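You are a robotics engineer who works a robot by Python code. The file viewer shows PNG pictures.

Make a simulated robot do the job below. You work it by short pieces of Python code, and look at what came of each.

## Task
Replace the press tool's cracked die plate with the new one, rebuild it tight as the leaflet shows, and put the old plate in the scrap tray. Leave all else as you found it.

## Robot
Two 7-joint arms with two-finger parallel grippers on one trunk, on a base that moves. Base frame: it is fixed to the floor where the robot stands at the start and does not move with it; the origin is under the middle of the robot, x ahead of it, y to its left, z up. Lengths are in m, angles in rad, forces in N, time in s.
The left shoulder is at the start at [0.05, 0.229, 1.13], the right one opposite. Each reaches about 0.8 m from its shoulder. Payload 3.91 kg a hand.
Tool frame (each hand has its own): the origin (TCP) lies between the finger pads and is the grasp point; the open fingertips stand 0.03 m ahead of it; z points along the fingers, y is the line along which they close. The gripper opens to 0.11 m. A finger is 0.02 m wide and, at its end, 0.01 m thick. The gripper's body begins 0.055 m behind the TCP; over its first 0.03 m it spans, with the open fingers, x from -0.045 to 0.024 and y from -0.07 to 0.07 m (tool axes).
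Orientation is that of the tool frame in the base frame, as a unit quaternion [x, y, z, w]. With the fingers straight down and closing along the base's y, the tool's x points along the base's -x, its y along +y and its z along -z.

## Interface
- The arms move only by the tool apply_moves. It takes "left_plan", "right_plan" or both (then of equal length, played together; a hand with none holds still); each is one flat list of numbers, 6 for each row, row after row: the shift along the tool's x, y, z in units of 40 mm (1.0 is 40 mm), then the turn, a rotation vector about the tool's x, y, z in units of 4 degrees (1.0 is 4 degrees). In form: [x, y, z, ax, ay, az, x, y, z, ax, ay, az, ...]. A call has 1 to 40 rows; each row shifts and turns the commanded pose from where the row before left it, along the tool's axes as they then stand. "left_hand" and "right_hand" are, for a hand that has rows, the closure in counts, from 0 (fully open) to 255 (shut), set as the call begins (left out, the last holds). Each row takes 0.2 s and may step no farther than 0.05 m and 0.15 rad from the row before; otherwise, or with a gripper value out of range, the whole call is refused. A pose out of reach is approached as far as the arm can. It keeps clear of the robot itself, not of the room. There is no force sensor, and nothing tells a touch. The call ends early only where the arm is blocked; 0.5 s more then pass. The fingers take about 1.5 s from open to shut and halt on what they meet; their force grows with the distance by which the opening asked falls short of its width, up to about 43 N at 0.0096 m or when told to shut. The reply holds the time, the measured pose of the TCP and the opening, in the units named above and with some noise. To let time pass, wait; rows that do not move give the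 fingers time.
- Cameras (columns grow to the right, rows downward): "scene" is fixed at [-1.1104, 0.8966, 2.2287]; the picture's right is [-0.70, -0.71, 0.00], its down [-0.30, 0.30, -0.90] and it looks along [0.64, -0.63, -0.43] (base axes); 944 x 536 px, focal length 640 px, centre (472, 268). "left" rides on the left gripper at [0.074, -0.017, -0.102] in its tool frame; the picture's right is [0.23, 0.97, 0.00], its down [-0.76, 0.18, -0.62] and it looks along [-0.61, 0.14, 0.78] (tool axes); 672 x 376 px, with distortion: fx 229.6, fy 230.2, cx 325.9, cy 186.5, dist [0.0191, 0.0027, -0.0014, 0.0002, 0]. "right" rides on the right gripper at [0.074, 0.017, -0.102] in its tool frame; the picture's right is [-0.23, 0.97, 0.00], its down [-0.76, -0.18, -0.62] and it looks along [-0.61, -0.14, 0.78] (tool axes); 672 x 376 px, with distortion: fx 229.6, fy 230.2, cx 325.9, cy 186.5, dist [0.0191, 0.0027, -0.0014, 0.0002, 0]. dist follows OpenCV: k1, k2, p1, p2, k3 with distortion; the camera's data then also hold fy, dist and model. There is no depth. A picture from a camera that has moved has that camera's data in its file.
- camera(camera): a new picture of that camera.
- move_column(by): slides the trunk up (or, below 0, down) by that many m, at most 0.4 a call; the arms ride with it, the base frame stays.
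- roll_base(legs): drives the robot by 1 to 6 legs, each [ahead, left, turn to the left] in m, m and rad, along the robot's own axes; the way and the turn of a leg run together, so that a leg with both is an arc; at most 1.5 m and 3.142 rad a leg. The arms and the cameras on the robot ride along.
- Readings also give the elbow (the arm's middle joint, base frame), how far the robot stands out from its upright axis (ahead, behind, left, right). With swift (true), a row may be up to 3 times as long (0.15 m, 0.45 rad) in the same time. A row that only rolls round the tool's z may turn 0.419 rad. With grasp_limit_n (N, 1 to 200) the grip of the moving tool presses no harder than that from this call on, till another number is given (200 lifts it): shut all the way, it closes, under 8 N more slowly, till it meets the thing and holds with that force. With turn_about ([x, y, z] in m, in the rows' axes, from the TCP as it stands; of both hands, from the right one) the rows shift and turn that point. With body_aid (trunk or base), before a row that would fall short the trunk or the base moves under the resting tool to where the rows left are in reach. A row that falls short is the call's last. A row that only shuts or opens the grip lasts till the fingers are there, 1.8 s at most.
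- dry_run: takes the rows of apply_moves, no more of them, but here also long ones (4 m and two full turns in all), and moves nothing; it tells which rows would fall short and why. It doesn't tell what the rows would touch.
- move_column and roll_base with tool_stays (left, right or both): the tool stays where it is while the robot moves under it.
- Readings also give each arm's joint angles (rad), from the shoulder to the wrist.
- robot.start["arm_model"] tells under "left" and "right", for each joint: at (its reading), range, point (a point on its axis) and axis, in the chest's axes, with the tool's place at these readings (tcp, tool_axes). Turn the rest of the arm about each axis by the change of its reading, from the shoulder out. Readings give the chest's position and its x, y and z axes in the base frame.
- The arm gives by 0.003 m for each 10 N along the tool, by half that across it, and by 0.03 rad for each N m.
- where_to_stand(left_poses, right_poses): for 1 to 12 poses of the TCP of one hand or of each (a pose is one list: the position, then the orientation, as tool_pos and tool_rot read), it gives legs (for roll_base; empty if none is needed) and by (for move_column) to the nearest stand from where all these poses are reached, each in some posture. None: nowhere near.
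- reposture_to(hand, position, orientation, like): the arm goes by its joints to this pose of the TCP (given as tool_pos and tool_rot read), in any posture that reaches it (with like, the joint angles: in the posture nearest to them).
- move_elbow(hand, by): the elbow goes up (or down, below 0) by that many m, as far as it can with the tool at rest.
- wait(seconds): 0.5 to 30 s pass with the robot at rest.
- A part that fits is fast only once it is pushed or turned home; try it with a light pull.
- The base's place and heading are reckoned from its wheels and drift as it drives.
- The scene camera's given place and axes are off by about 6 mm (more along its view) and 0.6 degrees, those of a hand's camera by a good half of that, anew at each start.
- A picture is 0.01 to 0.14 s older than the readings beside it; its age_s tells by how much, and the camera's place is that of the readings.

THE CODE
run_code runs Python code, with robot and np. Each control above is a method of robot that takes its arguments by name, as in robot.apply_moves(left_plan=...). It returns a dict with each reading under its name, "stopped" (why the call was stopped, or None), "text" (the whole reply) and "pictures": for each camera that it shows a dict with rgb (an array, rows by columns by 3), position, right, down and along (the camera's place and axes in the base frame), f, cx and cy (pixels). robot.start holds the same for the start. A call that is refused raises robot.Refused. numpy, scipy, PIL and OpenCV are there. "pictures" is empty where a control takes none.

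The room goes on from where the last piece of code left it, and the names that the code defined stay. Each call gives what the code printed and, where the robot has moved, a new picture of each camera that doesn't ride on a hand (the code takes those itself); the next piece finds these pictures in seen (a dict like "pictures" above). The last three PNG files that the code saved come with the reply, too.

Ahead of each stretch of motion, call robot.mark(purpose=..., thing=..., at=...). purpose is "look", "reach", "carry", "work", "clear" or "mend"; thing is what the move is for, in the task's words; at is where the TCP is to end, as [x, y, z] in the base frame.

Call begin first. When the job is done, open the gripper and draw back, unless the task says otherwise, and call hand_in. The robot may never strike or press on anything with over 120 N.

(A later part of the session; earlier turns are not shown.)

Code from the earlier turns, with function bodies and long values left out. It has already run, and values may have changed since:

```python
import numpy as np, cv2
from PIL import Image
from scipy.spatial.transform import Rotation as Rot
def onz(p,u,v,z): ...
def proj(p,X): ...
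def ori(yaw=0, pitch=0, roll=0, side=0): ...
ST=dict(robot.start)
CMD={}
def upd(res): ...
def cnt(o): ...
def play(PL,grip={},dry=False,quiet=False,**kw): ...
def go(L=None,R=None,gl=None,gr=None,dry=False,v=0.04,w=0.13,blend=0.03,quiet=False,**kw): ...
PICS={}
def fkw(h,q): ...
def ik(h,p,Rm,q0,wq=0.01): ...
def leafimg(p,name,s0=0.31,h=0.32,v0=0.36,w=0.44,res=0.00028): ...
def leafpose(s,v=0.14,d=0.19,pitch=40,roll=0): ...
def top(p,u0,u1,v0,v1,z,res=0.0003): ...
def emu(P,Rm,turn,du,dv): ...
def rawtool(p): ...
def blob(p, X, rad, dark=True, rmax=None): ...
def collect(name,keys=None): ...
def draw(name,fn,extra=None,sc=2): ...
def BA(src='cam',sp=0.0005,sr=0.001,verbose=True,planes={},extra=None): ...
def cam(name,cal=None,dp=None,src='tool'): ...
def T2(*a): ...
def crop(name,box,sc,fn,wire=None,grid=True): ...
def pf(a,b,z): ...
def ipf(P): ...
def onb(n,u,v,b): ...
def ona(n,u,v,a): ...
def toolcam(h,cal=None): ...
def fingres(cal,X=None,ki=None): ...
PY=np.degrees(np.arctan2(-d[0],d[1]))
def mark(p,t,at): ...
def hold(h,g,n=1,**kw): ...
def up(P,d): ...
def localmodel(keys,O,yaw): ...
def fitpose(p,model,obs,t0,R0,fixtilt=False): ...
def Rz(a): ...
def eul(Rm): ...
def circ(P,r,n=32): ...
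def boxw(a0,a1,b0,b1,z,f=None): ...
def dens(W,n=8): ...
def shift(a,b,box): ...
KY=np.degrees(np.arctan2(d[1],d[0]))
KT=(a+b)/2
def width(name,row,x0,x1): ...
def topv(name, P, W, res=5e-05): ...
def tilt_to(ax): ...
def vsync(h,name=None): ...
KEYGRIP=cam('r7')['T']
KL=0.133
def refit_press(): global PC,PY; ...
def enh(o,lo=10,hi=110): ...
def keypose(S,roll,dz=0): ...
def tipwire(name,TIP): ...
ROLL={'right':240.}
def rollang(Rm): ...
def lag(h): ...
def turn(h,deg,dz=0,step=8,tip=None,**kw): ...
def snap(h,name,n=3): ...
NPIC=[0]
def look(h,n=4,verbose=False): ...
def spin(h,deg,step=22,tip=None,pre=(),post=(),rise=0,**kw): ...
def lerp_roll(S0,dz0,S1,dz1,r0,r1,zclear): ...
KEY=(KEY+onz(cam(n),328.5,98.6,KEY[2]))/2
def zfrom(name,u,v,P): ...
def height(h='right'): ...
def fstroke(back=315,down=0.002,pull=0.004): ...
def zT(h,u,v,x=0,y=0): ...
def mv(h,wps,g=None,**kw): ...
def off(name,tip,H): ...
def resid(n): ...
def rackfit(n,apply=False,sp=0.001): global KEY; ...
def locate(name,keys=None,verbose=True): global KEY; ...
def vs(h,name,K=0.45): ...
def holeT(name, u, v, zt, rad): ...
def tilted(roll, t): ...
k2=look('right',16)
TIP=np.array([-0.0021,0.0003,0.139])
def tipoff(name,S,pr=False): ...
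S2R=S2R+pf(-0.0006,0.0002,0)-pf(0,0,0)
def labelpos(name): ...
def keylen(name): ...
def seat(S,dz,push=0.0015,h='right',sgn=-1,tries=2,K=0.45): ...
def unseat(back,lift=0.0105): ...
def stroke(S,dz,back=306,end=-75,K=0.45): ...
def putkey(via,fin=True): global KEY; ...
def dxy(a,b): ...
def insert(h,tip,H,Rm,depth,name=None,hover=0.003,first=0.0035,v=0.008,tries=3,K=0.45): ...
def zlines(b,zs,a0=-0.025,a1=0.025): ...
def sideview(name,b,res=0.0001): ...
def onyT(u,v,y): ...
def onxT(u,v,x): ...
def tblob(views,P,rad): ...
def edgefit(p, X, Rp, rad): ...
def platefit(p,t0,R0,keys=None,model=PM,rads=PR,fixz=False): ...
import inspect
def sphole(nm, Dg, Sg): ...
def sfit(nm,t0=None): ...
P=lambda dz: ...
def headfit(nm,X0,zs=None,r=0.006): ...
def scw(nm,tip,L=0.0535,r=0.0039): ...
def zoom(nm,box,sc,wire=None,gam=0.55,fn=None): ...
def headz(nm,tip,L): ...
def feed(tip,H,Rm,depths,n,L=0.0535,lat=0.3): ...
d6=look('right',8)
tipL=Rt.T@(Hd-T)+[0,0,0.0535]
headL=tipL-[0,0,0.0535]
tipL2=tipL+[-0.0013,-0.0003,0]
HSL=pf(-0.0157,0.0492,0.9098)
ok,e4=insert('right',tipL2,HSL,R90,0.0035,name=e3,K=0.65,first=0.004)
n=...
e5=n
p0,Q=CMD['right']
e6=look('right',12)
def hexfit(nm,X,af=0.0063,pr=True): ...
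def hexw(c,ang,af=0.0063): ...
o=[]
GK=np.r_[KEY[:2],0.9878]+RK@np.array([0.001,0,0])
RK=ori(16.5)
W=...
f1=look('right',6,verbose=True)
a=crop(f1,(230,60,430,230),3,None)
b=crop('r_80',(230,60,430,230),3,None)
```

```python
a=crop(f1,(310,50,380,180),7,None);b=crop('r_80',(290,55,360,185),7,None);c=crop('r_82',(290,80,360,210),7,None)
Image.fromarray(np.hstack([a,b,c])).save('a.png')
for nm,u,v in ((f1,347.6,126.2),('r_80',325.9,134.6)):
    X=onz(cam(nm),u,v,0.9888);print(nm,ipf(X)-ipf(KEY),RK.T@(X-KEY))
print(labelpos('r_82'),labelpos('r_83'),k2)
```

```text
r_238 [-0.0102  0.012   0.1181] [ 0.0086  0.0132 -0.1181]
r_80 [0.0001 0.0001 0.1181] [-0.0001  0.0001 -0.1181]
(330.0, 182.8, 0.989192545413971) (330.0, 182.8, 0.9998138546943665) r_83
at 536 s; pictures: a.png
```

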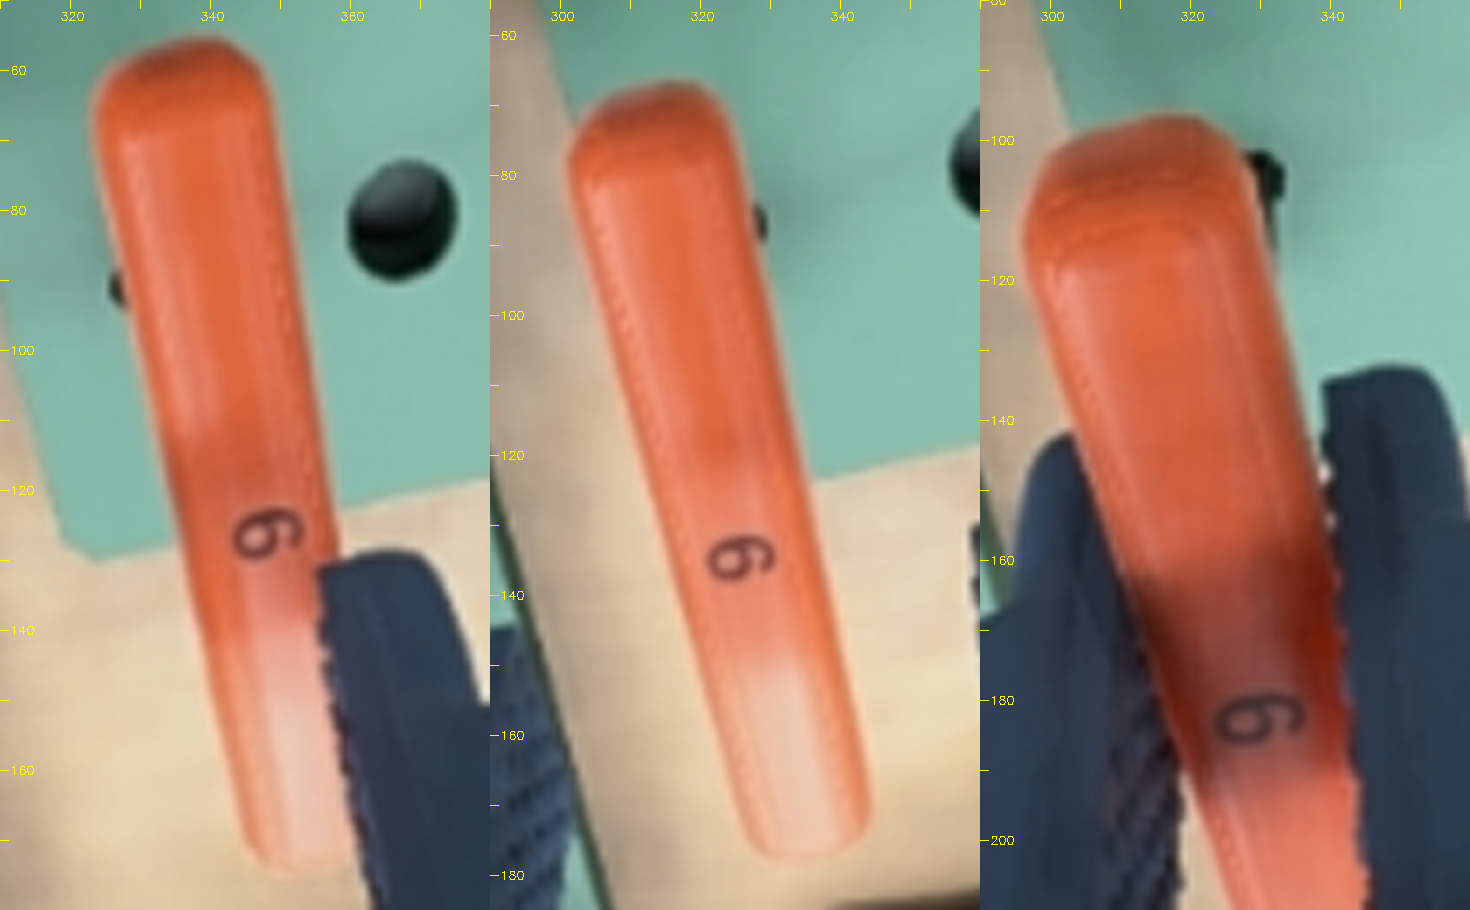

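```python
vs('right',f1,0.6)
Lb=onz(cam(f1),347.6,126.2,0.9880);piv=up(KEY,-0.011)
ax=piv-Lb;ax/=np.linalg.norm(ax);print(np.degrees(np.arccos(-ax[2])))
def tiltto(Rm,z):
    v=np.cross(Rm[:,2],z);return Rot.from_rotvec(v/np.linalg.norm(v)*np.arcsin(np.linalg.norm(v))).as_matrix()@Rm
RKt=tiltto(RK,ax)
# check against the picture: handle top outline
def hbox(Lb,Rm,hl=0.041,hw=0.0075): return np.array([Lb+Rm@np.array([x,y,0]) for x,y in ((hl,hw),(hl,-hw),(-hl,-hw),(-hl,hw),(hl,hw))])
a=crop(f1,(310,50,380,180),6,None,wire=[hbox(Lb,RKt)]);b=crop('r_80',(290,55,360,185),6,None,wire=[hbox(onz(cam('r_80'),325.9,134.6,0.9888),ori(15.8))])
Image.fromarray(np.hstack([a,b])).save('a.png')
GK=Lb-RKt@np.array([-0.0016,0,-0.0018]);print(ipf(GK))
mv('right',[(GK-RKt[:,2]*0.04,RKt,0.015),(GK,RKt,0.015)],dry=True)
```

```text
6.906507253333
[ 0.1006 -0.3228  0.9861]
6 rows: every row is in reach
at 536 s; pictures: scene, a.png
```

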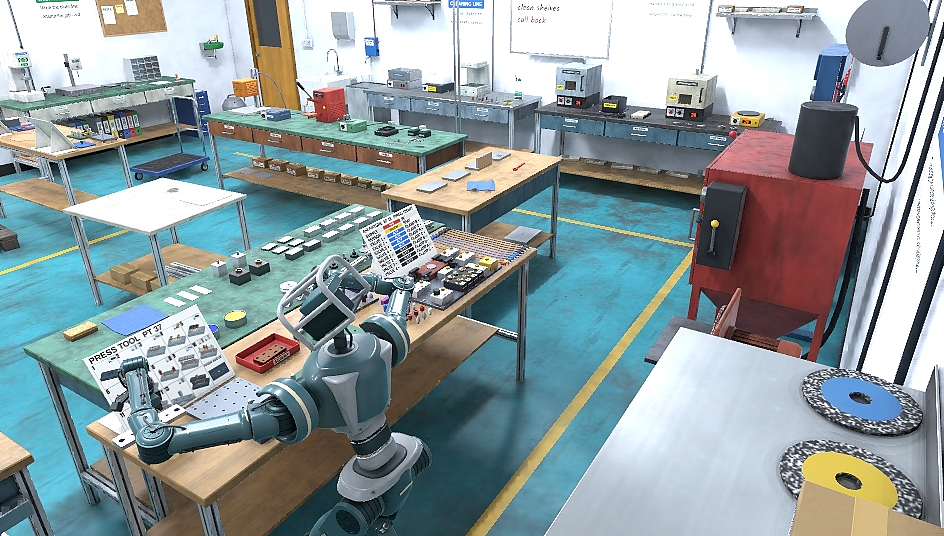

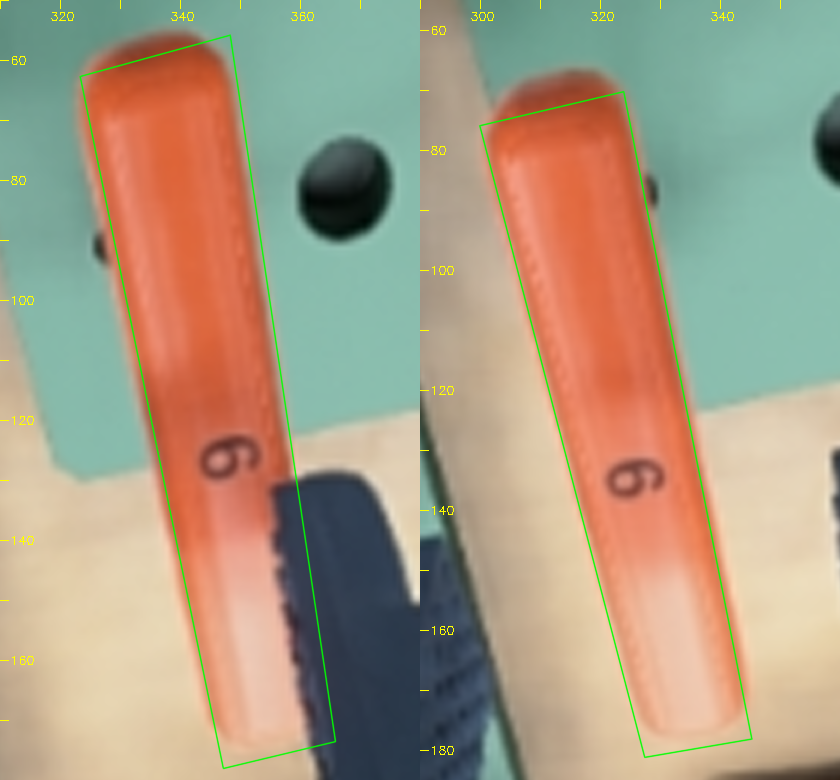

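```python
mark('reach','hex key',GK)
mv('right',[(GK-RKt[:,2]*0.04,RKt,0.015),(GK,RKt,0.015)],blend=0.008,quiet=True)
f2=look('right',4);T,Rt=cam(f2)['T'];print('TCP err',(Rt.T@(T-GK)*1000).round(2),labelpos(f2))
hold('right',255)
f3=look('right',4);print(labelpos(f3))
mark('carry','hex key',keypose(S2R,-75,0.0065)[0])
p0,Q=CMD['right']
mv('right',[(p0-Q[:,2]*0.034,Q,0.012)],quiet=True)
f4=look('right',8);print(labelpos(f4))
a=zoom(f4,(300,80,360,200),7,gam=0.9);b=zoom('r_83',(300,80,360,200),7,gam=0.9)
Image.fromarray(np.hstack([a,b])).save('a.png')
```

```text
TCP err [-0.36  1.19  1.14] (328.25, 184.8, 0.9645812511444092)
right t=538.3 pos [ 0.7382 -0.1437  0.9861] err mm [ 1.2  0.3 -0. ] rot err deg [0.18 0.26 0.08] open 0.0152 q [ 1.56  1.14 -1.4   2.02 -1.62  1.75 -2.32]
(330.25, 183.55, 0.9738084673881531)
(330.25, 183.55, 0.9831298589706421)
at 540 s; pictures: scene, a.png
```

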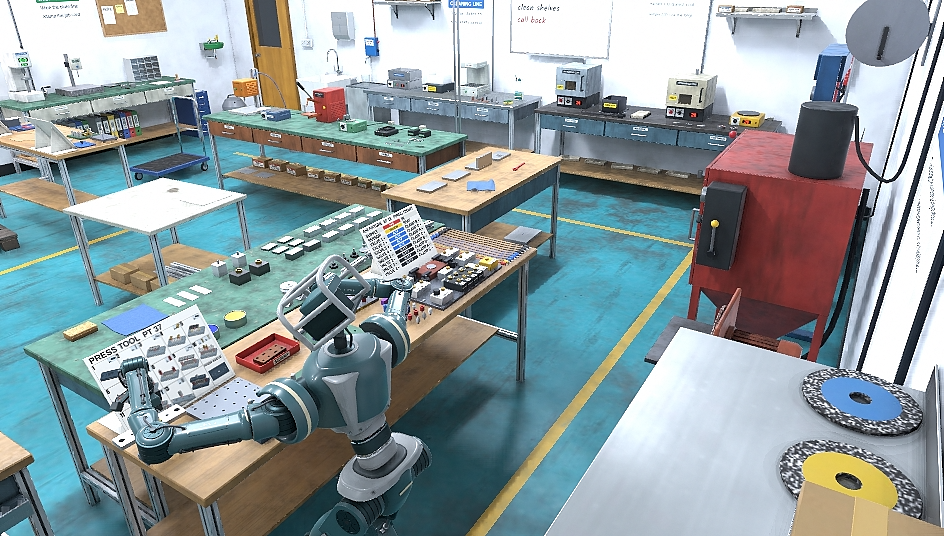

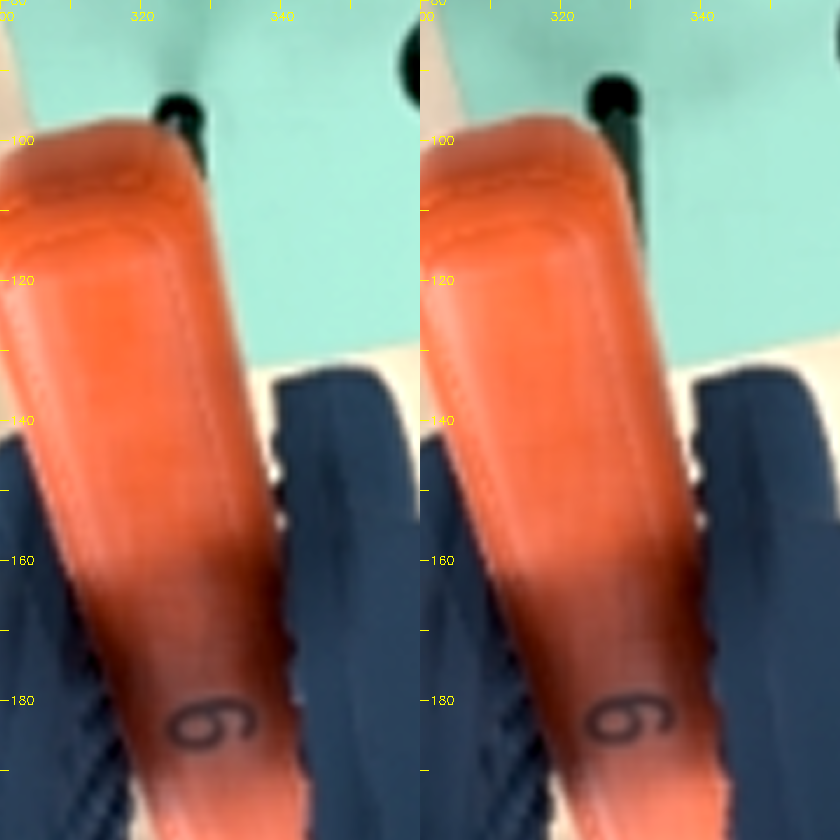

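```python
f4=look('right',24)
def keyw(nm,tip,top=np.array([-0.0016,0,0])):
    T,Rt=cam(nm)['T'];o=[]
    hx=np.array([[np.cos(a),np.sin(a),0] for a in np.arange(7)*np.pi/3])*0.00346
    o.append(np.array([T+Rt@(tip+h) for h in hx]))
    for i in (1,2): o.append(np.array([T+Rt@(tip+hx[i]),T+Rt@(tip*0.5+top*0.5+hx[i])]))
    return o
TIP0=np.array([-0.0021,0.0003,0.139])
o=[]
for nm,tp_ in ((f4,np.array([-0.0025,-0.0026,0.1385])),('r_83',TIP0)):
    o.append(np.vstack([zoom(nm,(316,88,340,112),20,gam=0.5),zoom(nm,(316,88,340,112),20,gam=0.5,wire=keyw(nm,tp_))]))
Image.fromarray(np.hstack(o)).save('a.png')
```

```text
at 540 s; pictures: a.png
```

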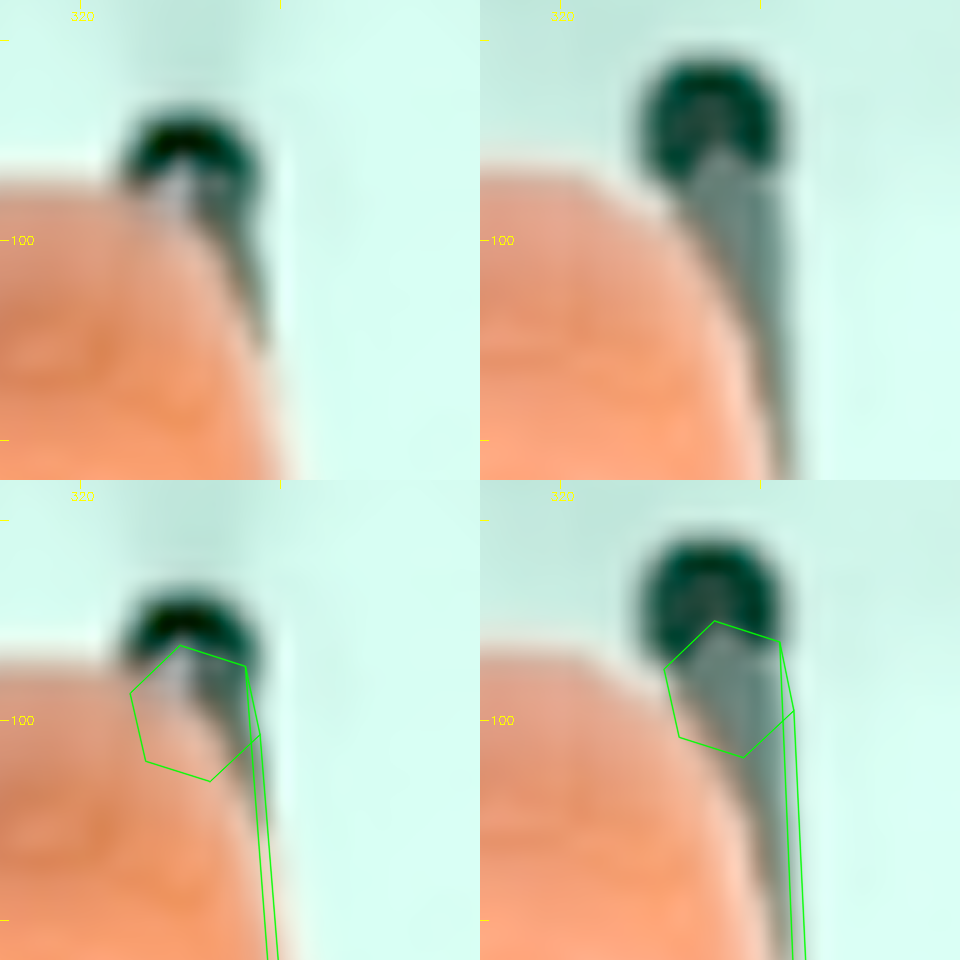

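```python
TIP=np.array([-0.0018,-0.0029,0.1380])
vs('right',f4,0.5)
S2R=pf(0.0159,-0.0489,0.9173);S2L=pf(-0.0162,0.0492,0.9173)
kp=lambda a,b,z,roll:keypose(pf(a,b,z),roll)
mark('carry','hex key',keypose(S2R,-75,0)[0])
W=[kp(0.105,-0.31,0.925,-12),kp(0.07,-0.15,0.945,-50),kp(0.045,-0.06,0.945,-72),keypose(S2R,-75,0.02),keypose(S2R,-75,0.0105)+(0.008,)]
go(R=W,blend=0.015,dry=True);go(R=W,blend=0.015);ROLL['right']=-75
g1=look('right',16,verbose=True);tipoff(g1,S2R,True);print(labelpos(g1))
Image.fromarray(np.hstack([zoom(g1,(312,80,344,112),16,gam=0.6),zoom(g1,(312,80,344,112),16,gam=0.6,wire=keyw(g1,TIP)+[(hexw(up(S2R,0.0064),15.5),(255,0,0))])])).save('a.png')
```

```text
13 rows: every row is in reach
right t=542.5 pos [0.607  0.1126 1.0628] err mm [ 0.5  1.4 -3. ] rot err deg [-0.23  0.26  0.11] open 0.0152 q [ 1.77  0.35 -1.35  1.91 -1.3   1.78 -2.76]
r_243 rack/grey 0 13 dp [ 1.66 -1.   -0.14] [ 0.01  0.01 -0.02] rack [0. 0.] rms 0.06 
r_243 tip off mm [ 1.51 -0.4   7.34]
(330.25, 183.55, 0.9580457806587219)
at 543 s; pictures: scene, a.png
```

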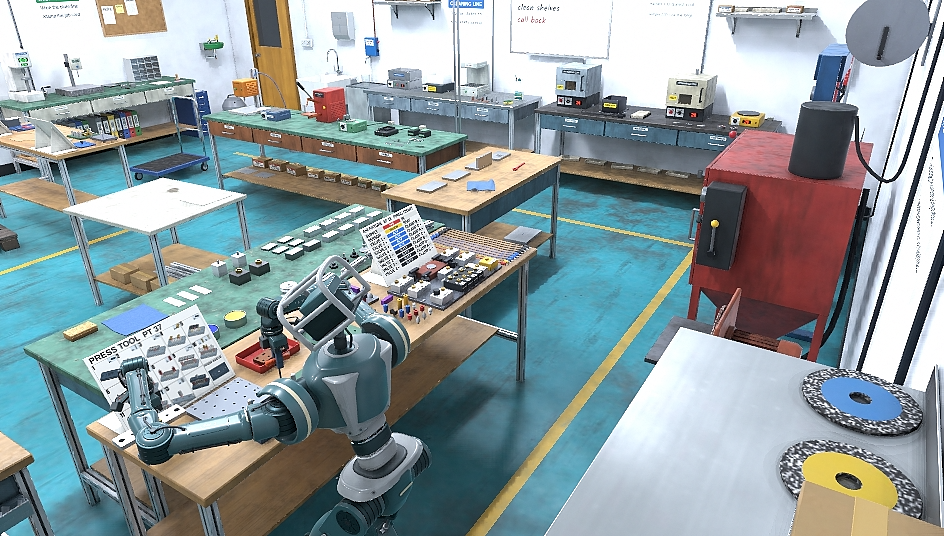

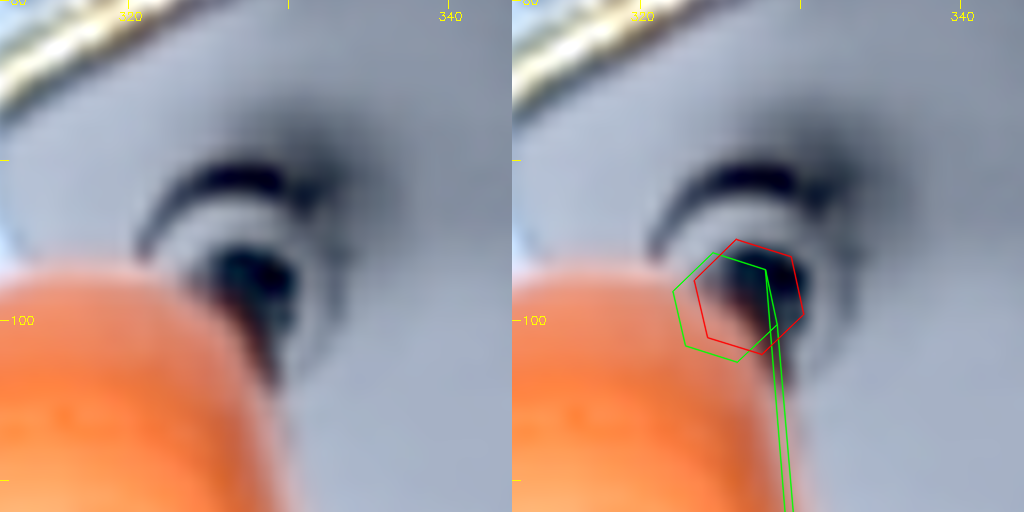

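```python
S2R=pf(0.0155,-0.0489,0.9173)
mark('work','long screw',keypose(S2R,-75,-0.0066)[0])
d=seat(S2R,0.0005,push=0.0025,sgn=+1,tries=1,K=0.8);print(ROLL)
g2='r_%d'%NPIC[0];print(labelpos(g2),(CMD['right'][0][2]-cam(g2)['T'][0][2])*1000)
zoom(g2,(312,80,344,112),16,gam=0.6,fn='a.png');
```

```text
hover [ 1.9 -0.4  7.3] seated [ 1.3  0.4 -0.7] {'right': -75}
(330.25, 183.55, 0.9579803347587585) -1.2364087867189344
at 544 s; pictures: scene, a.png
```

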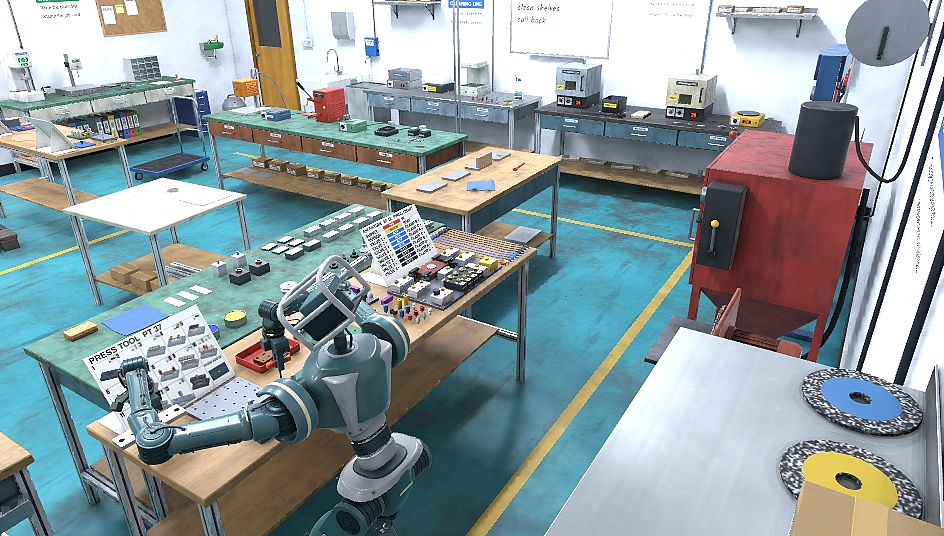

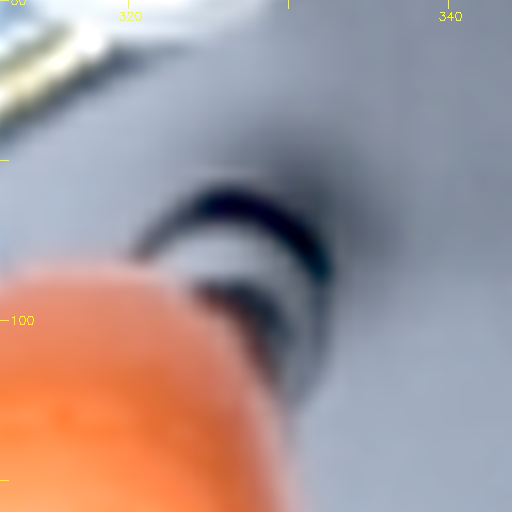

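```python
TL_=[]
def tturn(S,deg,pre=(),step=20):
    r=spin('right',deg,step=step,pre=pre)
    n=look('right');keylen(n);d=tipoff(n,S);lg=lag('right');pz=(cam(n)['T'][0][2]-CMD['right'][0][2])*1000
    print('-> roll %.0f'%ROLL['right'],d.round(2),'press %.1f'%pz,'lag %.1f'%lg,'open %.4f'%ST['right_opening'],'label',np.round(labelpos(n),2),r.get('stopped') or '');TL_.append((n,ROLL['right'],d,lg));return d,lg,n
d,lg,n=tturn(S2R,306,pre=(-0.0008,))
zoom(n,(312,80,344,112),16,gam=0.6,fn='a.png');
```

```text
-> roll 231 [ 1.    1.03 -1.11] press 1.6 lag -0.2 open 0.0152 label [330.25 183.55   0.97]
at 548 s; pictures: scene, a.png
```

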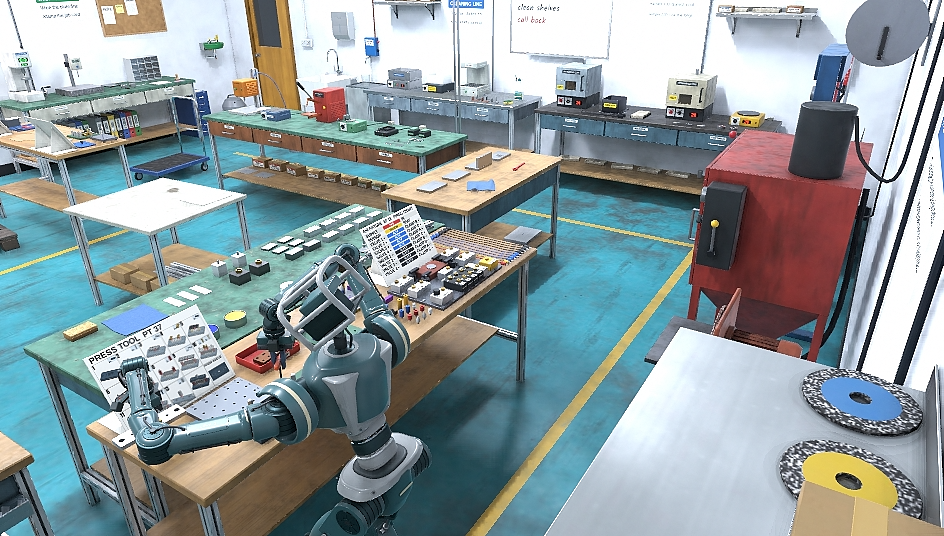

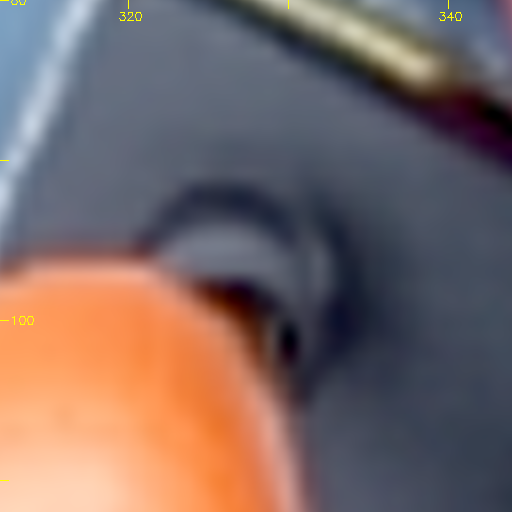

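```python
unseat(-306,lift=0.0115)
g3=look('right',24);tipoff(g3,S2R,True);print(labelpos(g3))
Image.fromarray(np.hstack([zoom(g1,(312,84,340,116),12,gam=0.6,wire=keyw(g1,TIP)),zoom(g3,(312,84,340,116),12,gam=0.6),zoom(g3,(312,84,340,116),12,gam=0.6,wire=keyw(g3,TIP)+[(hexw(up(S2R,0.0054),15.5),(255,0,0))])])).save('a.png')
```

```text
r_247 tip off mm [ 0.05 -0.36  9.4 ]
(330.25, 183.55, 0.964736819267273)
at 552 s; pictures: scene, a.png
```

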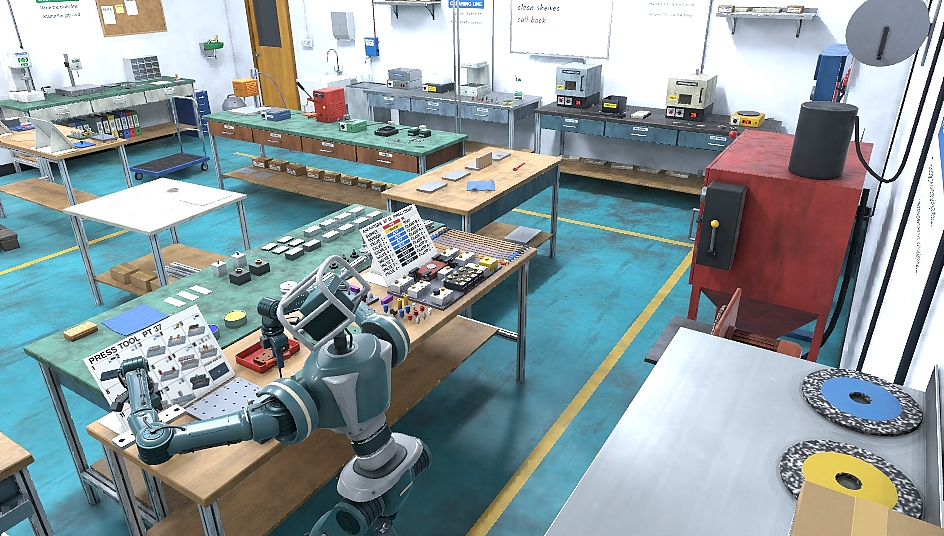

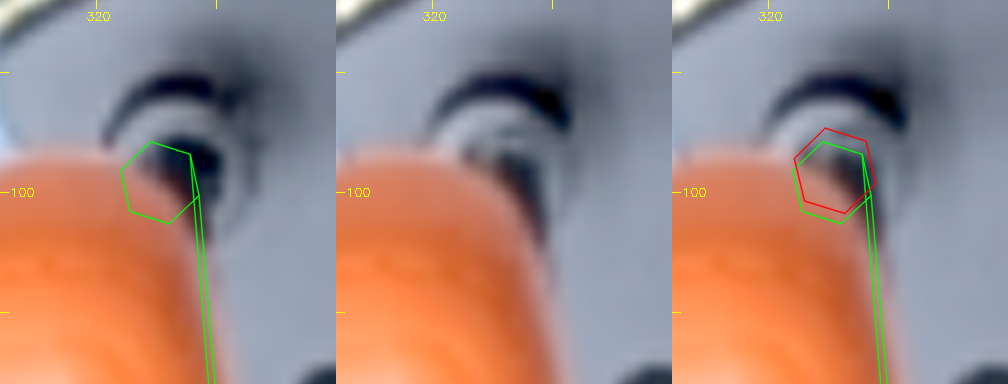

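```python
TIP=np.array([-0.0016,-0.0021,0.1380]);S2R=pf(0.0157,-0.0488,0.9173)
def tstroke(S,dz,deg=306,back=306,K=0.5,push=0.0022):
    if back: unseat(-back,lift=0.0115)
    d=seat(S,dz,push=push,sgn=+1,K=K)
    if d[2]>dz*1000+2.2: print('NOT SEATED');return None
    if not deg: print();return d,0,'r_%d'%NPIC[0]
    return tturn(S,min(deg,231-ROLL['right']))
r=tstroke(S2R,-0.0016,back=0)
if r and abs(r[1])<1: r=tstroke(S2R,-0.0027)
if r and abs(r[1])<1: r=tstroke(S2R,-0.0037)
```

```text
hover [-1.  -0.4  9.4] seated [ 0.6  0.3 -1. ] -> roll 231 [ 0.45  0.34 -2.07] press 1.7 lag -0.1 open 0.0152 label [330.25 183.55   0.97] 
hover [-0.5 -0.9  7.9] seated [ 0.6  0.2 -2.1] -> roll 231 [ 0.66  0.44 -2.94] press 2.0 lag -0.2 open 0.0152 label [330.25 183.55   0.98] 
hover [ 0.3 -0.5  6.6] seated [ 0.8  0.  -3.2] -> roll 231 [ 0.65  0.53 -3.58] press 2.3 lag -0.1 open 0.0152 label [330.25 183.55   0.98]
at 574 s; pictures: scene
```

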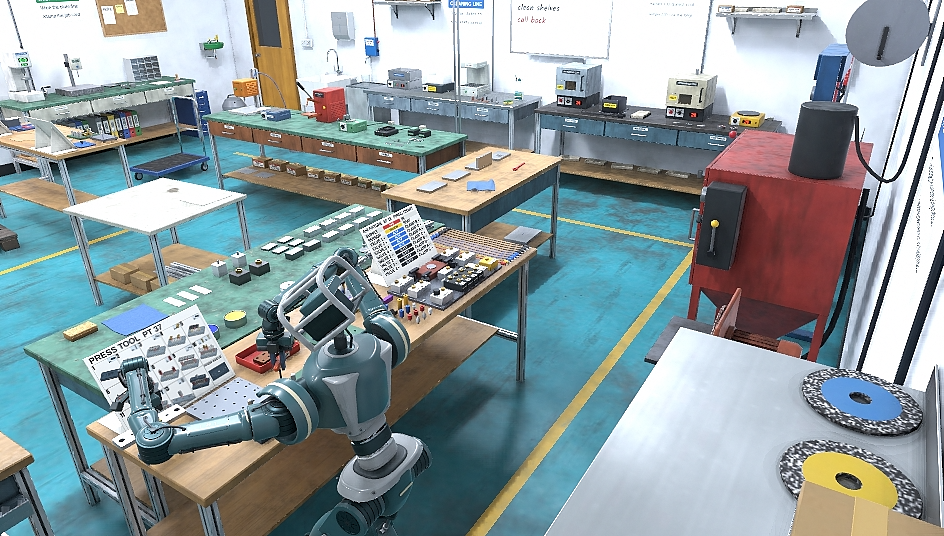

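```python
r=tstroke(S2R,-0.0046)
def feel(S,maxroll=231,step=20,thr=0.7):
    while ROLL['right']<maxroll-1:
        a=min(step,maxroll-ROLL['right'])
        upd(robot.apply_moves(right_plan=[0,0,0,0,0,float(a/4)],turn_about=[float(x) for x in TIP]))
        p,Rm=CMD['right'];c=p+Rm@TIP;Q=Rm@Rz(a);CMD['right']=(c-Q@TIP,Q);ROLL['right']+=a
        lg=lag('right');print('%.0f:%.1f/%.1f'%(ROLL['right'],lg,ST['right_opening']*1000),end='  ')
        if lg<-thr or ST['right_opening']>0.0159: print('<- resists');return True
    print();return False
if r and abs(r[1])<1:
    r=tstroke(S2R,-0.0056,deg=140)
```

```text
hover [-0.8  0.2  6.3] seated [ 1.   0.1 -4.9] -> roll 231 [ 0.72  0.68 -4.99] press 1.8 lag 0.0 open 0.0152 label [330.25 183.55   0.98] 
hover [ 0.6 -0.4  5. ] seated [ 0.7  0.1 -4.9] -> roll 65 [-0.47 -0.21 -5.51] press 2.3 lag 0.0 open 0.0152 label [330.25 183.55   0.97]
at 591 s; pictures: scene
```

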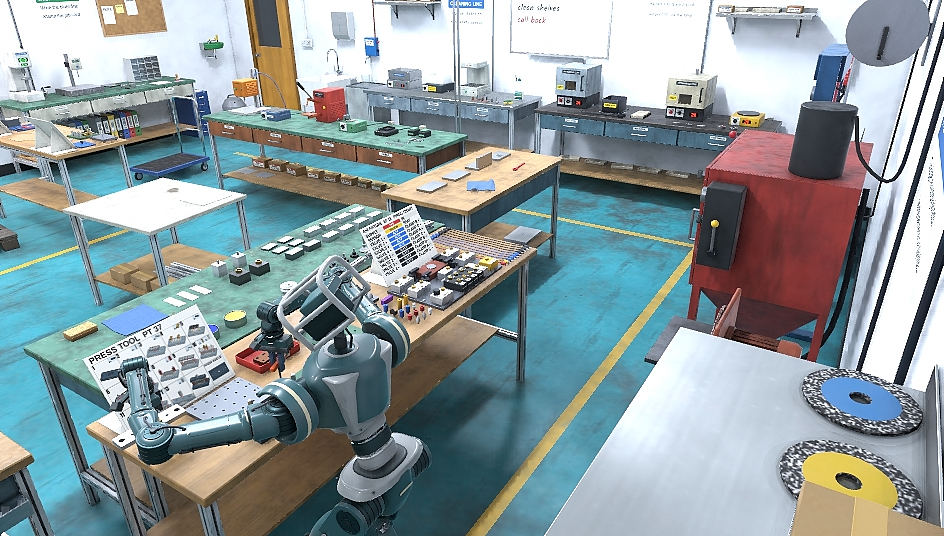

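```python
hit=feel(S2R,step=23)
n=look('right');print(tipoff(n,S2R).round(2),labelpos(n),lag('right'))
```

```text
88:0.2/15.2  111:0.1/15.2  134:0.0/15.2  157:0.1/15.2  180:0.0/15.2  203:-0.2/15.2  226:-0.4/15.2  231:-0.3/15.2  
[ 0.78  0.76 -5.84] (330.25, 183.55, 0.9763323664665222) -0.3156290850799112
at 596 s; pictures: scene
```

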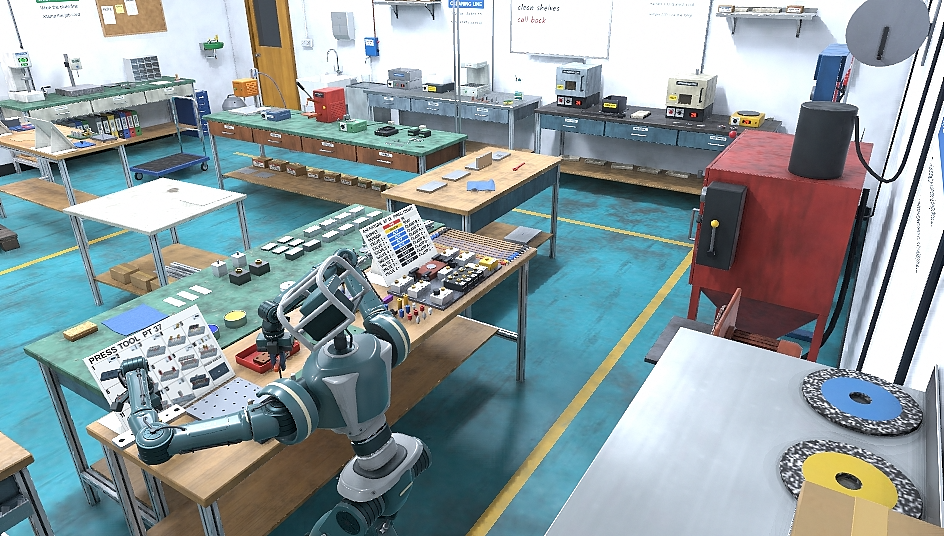

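```python
r=tstroke(S2R,-0.0062,deg=0)
if r: 
    print('lag0',lag('right'))
    hit=feel(S2R,step=18)
n=look('right');print(tipoff(n,S2R).round(2),labelpos(n),lag('right'))
```

```text
hover [ 0.7 -1.1  2.7] seated [ 1.1 -0.1 -6.1] 
lag0 -0.3604206428157892
-57:-0.4/15.2  -39:-0.6/15.2  -21:-1.0/15.2  <- resists
[ 0.84 -0.55 -5.97] (330.25, 183.55, 0.9639710187911987) -1.003782950962899
at 603 s; pictures: scene
```

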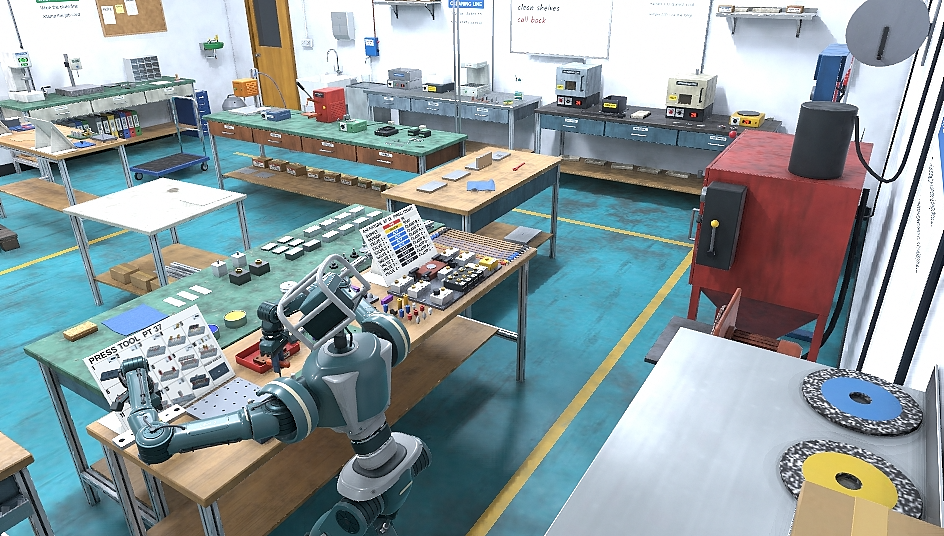

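```python
def twist(nm):
    im=PICS[nm]['rgb'].astype(float)[106:124,280:345];s=(im[...,0]-im[...,2])/(im.sum(2)+1);w=np.clip((s-0.08)/0.1,0,1)
    return (w*np.arange(280,345)).sum()/w.sum()
TW0=twist(g3);print(TW0,twist(TL_[-1][0]),twist(TL_[-2][0]),twist(n))
def nudge(a):
    upd(robot.apply_moves(right_plan=[0,0,0,0,0,float(a/4)],turn_about=[float(x) for x in TIP]))
    p,Rm=CMD['right'];c=p+Rm@TIP;Q=Rm@Rz(a);CMD['right']=(c-Q@TIP,Q);ROLL['right']+=a
    n=look('right',3);lg=lag('right');lt=np.degrees(Rot.from_matrix(CMD['right'][1].T@cam(n)['T'][1]).as_rotvec()[2]);tw=(twist(n)-TW0)/1.4
    print('roll %.0f lag %.2f (cam %.2f) twist %.1f open %.1f'%(ROLL['right'],lg,lt,tw,ST['right_opening']*1000),np.round(labelpos(n),2));return lg,tw,n
for i in range(4):
    lg,tw,n=nudge(6)
    if lg<-1.7 or abs(tw)>3 or ST['right_opening']>0.016: break
```

```text
312.6539243697782 313.5745585656871 314.9296251103021 313.90089165341834
r_267 rack/grey 9 5 dp [ 0.07 -0.13 -0.07] [ 0.1   0.01 -0.02] rack [ 0.58 -0.03] rms 0.04 MOVED
roll -15 lag -1.20 (cam -1.17) twist 1.0 open 15.2 [330.25 183.55   0.97]
r_268 rack/grey 9 8 dp [-0.19  0.31  0.53] [ 0.1  -0.01  0.06] rack [-0.97  0.11] rms 0.06 MOVED
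roll -9 lag -0.79 (cam -0.85) twist 1.0 open 15.2 [330.25 183.55   0.98]
roll -3 lag -1.00 (cam -1.01) twist 0.8 open 15.2 [330.25 183.55   0.98]
roll 3 lag -1.01 (cam -1.04) twist 0.0 open 15.2 [330.25 183.55   0.98]
at 605 s; pictures: scene
```

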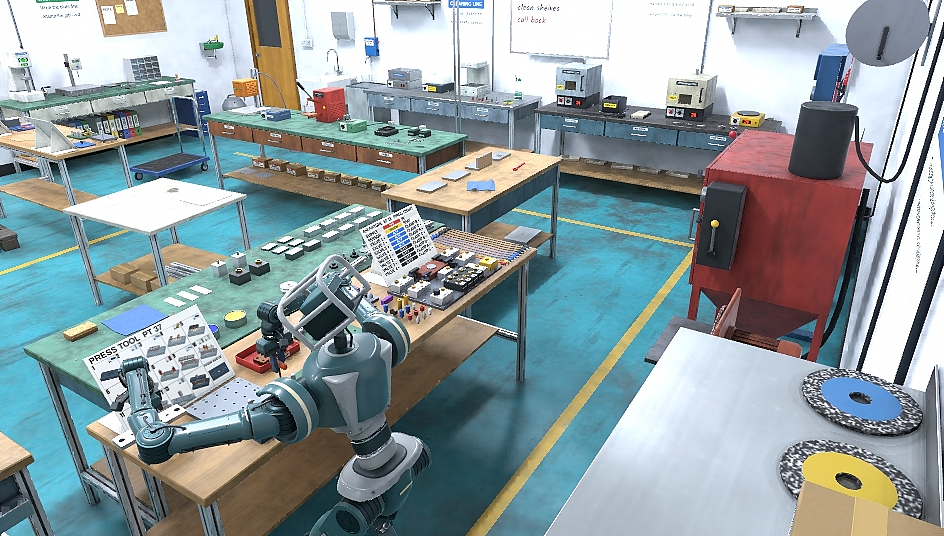

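```python
src=inspect.getsource(locate).replace("moved=free and isr.sum()>=3 and np.hypot(x[6],x[7])>0.0004","moved=TRACK[0] and free and isr.sum()>=3 and np.hypot(x[6],x[7])>0.0004")
TRACK=[False];exec(src)
def twist(nm):
    im=PICS[nm]['rgb'].astype(float)[108:126,280:345];s=(im[...,0]-im[...,1])/(im.sum(2)+1);w=np.clip((s-0.10)/0.05,0,1)
    return (w*np.arange(280,345)).sum()/w.sum()
TW0=twist(g3);print([round((twist(t[0])-TW0)/1.4,1) for t in TL_],[round((twist('r_%d'%i)-TW0)/1.4,1) for i in range(265,271)])
for i in range(4):
    lg,tw,n=nudge(6)
    if lg<-1.7 or abs(tw)>3 or ST['right_opening']>0.016: break
Image.fromarray(np.hstack([crop(g3,(280,80,380,200),5,None),crop(n,(280,80,380,200),5,None)])).save('a.png')
```

```text
[np.float64(3.5), np.float64(3.1), np.float64(3.1), np.float64(3.1), np.float64(3.5), np.float64(-0.3)] [np.float64(0.0), np.float64(0.3), np.float64(0.3), np.float64(0.4), np.float64(0.3), np.float64(-0.6)]
roll 9 lag -1.05 (cam -1.06) twist -1.2 open 15.2 [330.25 183.55   0.96]
roll 15 lag -1.09 (cam -1.11) twist -1.8 open 15.2 [330.25 183.55   0.96]
roll 21 lag -0.88 (cam -0.92) twist -3.0 open 15.2 [330.25 183.55   0.96]
at 607 s; pictures: scene, a.png
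```

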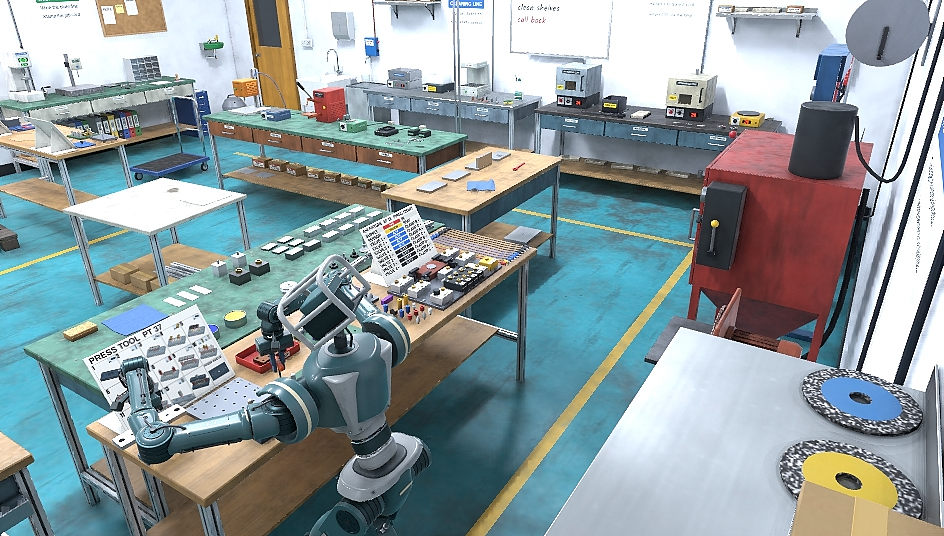

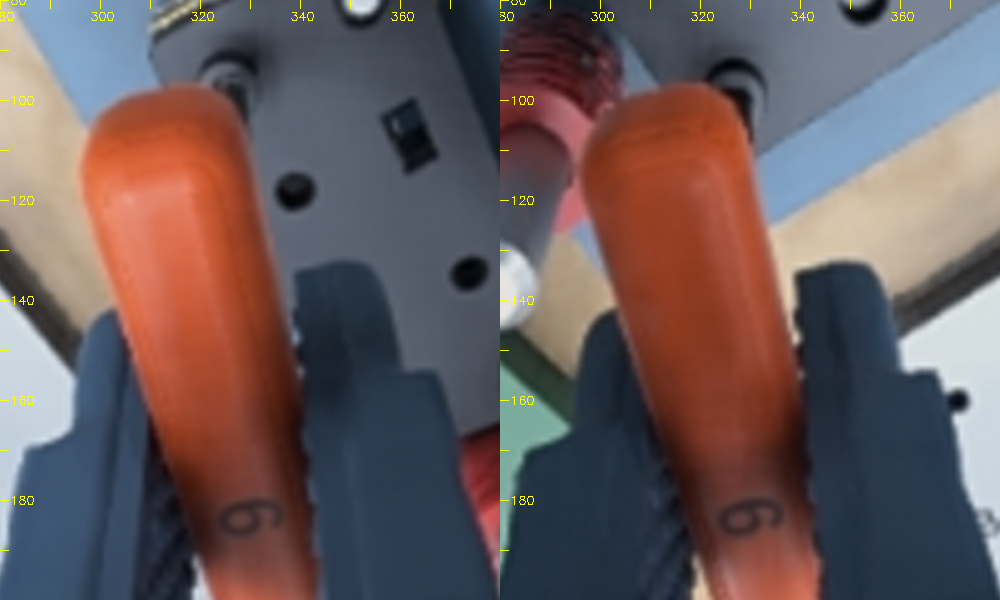

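```python
def twist(nm):
    im=PICS[nm]['rgb'].astype(float)[112:130,318:342];s=(im[...,0]-im[...,1])/(im.sum(2)+1);w=np.clip(s/np.maximum(s[:,:6].mean(1,keepdims=True),0.05),0,1);w=np.clip((w-0.35)/0.3,0,1)
    return w.sum(1).mean()
TW0=twist(g3);print([round((twist(t[0])-TW0)/1.4,1) for t in TL_],[round((twist('r_%d'%i)-TW0)/1.4,1) for i in range(265,274)])
for i in range(17):
    if ROLL['right']>219: break
    lg,tw,n=nudge(12)
    if lg<-1.7 or abs(tw)>1.3 or ST['right_opening']>0.0156: break
print(tipoff(n,S2R).round(2))
Image.fromarray(np.hstack([crop(g3,(280,80,380,200),5,None),crop(n,(280,80,380,200),5,None)])).save('a.png')
```

```text
[np.float64(1.3), np.float64(1.3), np.float64(1.3), np.float64(1.3), np.float64(1.5), np.float64(0.4)] [np.float64(-0.0), np.float64(0.2), np.float64(0.2), np.float64(0.2), np.float64(0.1), np.float64(0.1), np.float64(0.1), np.float64(0.1), np.float64(0.0)]
roll 33 lag -1.06 (cam -1.08) twist -0.1 open 15.3 [330.25 183.55   0.95]
roll 45 lag -1.60 (cam -1.59) twist 0.0 open 15.3 [330.25 183.55   0.93]
roll 57 lag -1.38 (cam -1.39) twist 0.0 open 15.3 [330.25 183.55   0.95]
roll 69 lag -1.74 (cam -1.80) twist 0.1 open 15.3 [330.25 183.55   0.97]
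[-0.74  0.08 -5.77]
at 609 s; pictures: scene, a.png
```

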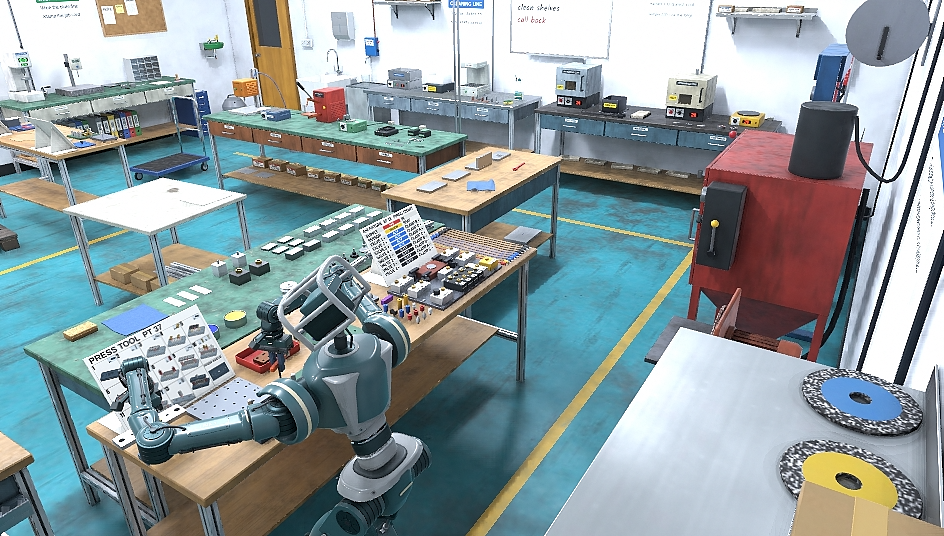

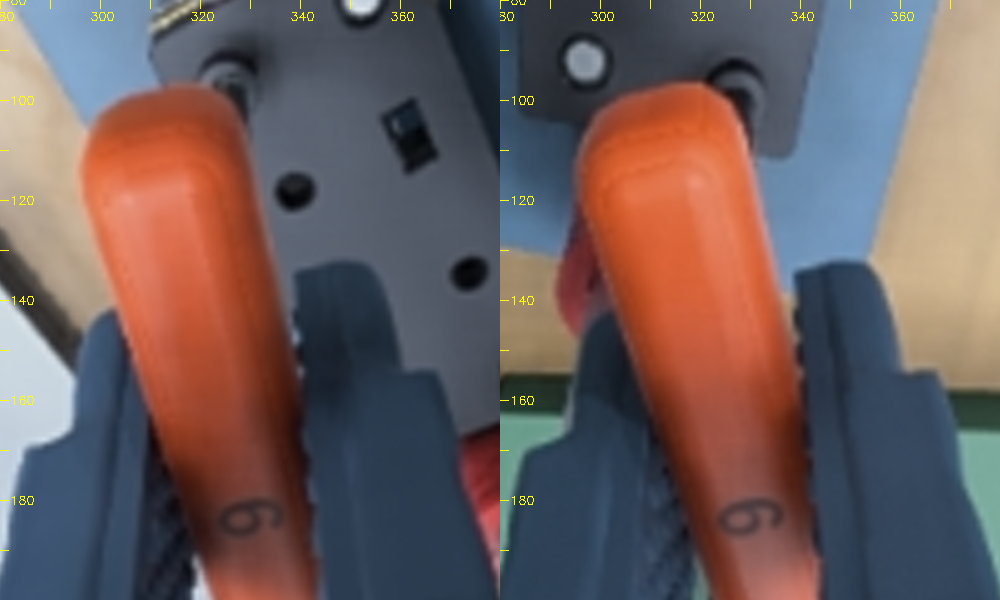

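```python
print('press',(cam(n)['T'][0][2]-CMD['right'][0][2])*1000)
n_t=look('right',16)
lg,tw,n=nudge(-4)
n_r=look('right',16);print(tipoff(n_t,S2R).round(2),tipoff(n_r,S2R).round(2),(twist(n_t)-twist(n_r))/1.4,lag('right'),ST['right_opening'])
print([(i,round(float(tipoff('r_%d'%i,S2R)[2]),2)) for i in range(262,NPIC[0]+1)])
Image.fromarray(np.hstack([zoom(n_t,(305,80,345,120),12,gam=0.6),zoom(n_r,(305,80,345,120),12,gam=0.6)])).save('a.png')
```

```text
press 2.6194320029306883
roll 65 lag 0.26 (cam 0.45) twist 0.1 open 15.3 [330.25 183.55   0.97]
[-0.74  0.07 -5.78] [-0.6  -0.1  -5.85] -0.018872375060579673 0.2607054151775744 0.0153
[(262, -5.51), (263, -5.84), (264, 2.71), (265, -6.15), (266, -5.97), (267, -5.96), (268, -5.87), (269, -6.23), (270, -5.94), (271, -6.21), (272, -5.98), (273, -6.03), (274, -6.09), (275, -5.93), (276, -5.81), (277, -5.77), (278, -5.78), (279, -5.85), (280, -5.85)]
at 610 s; pictures: scene, a.png
```

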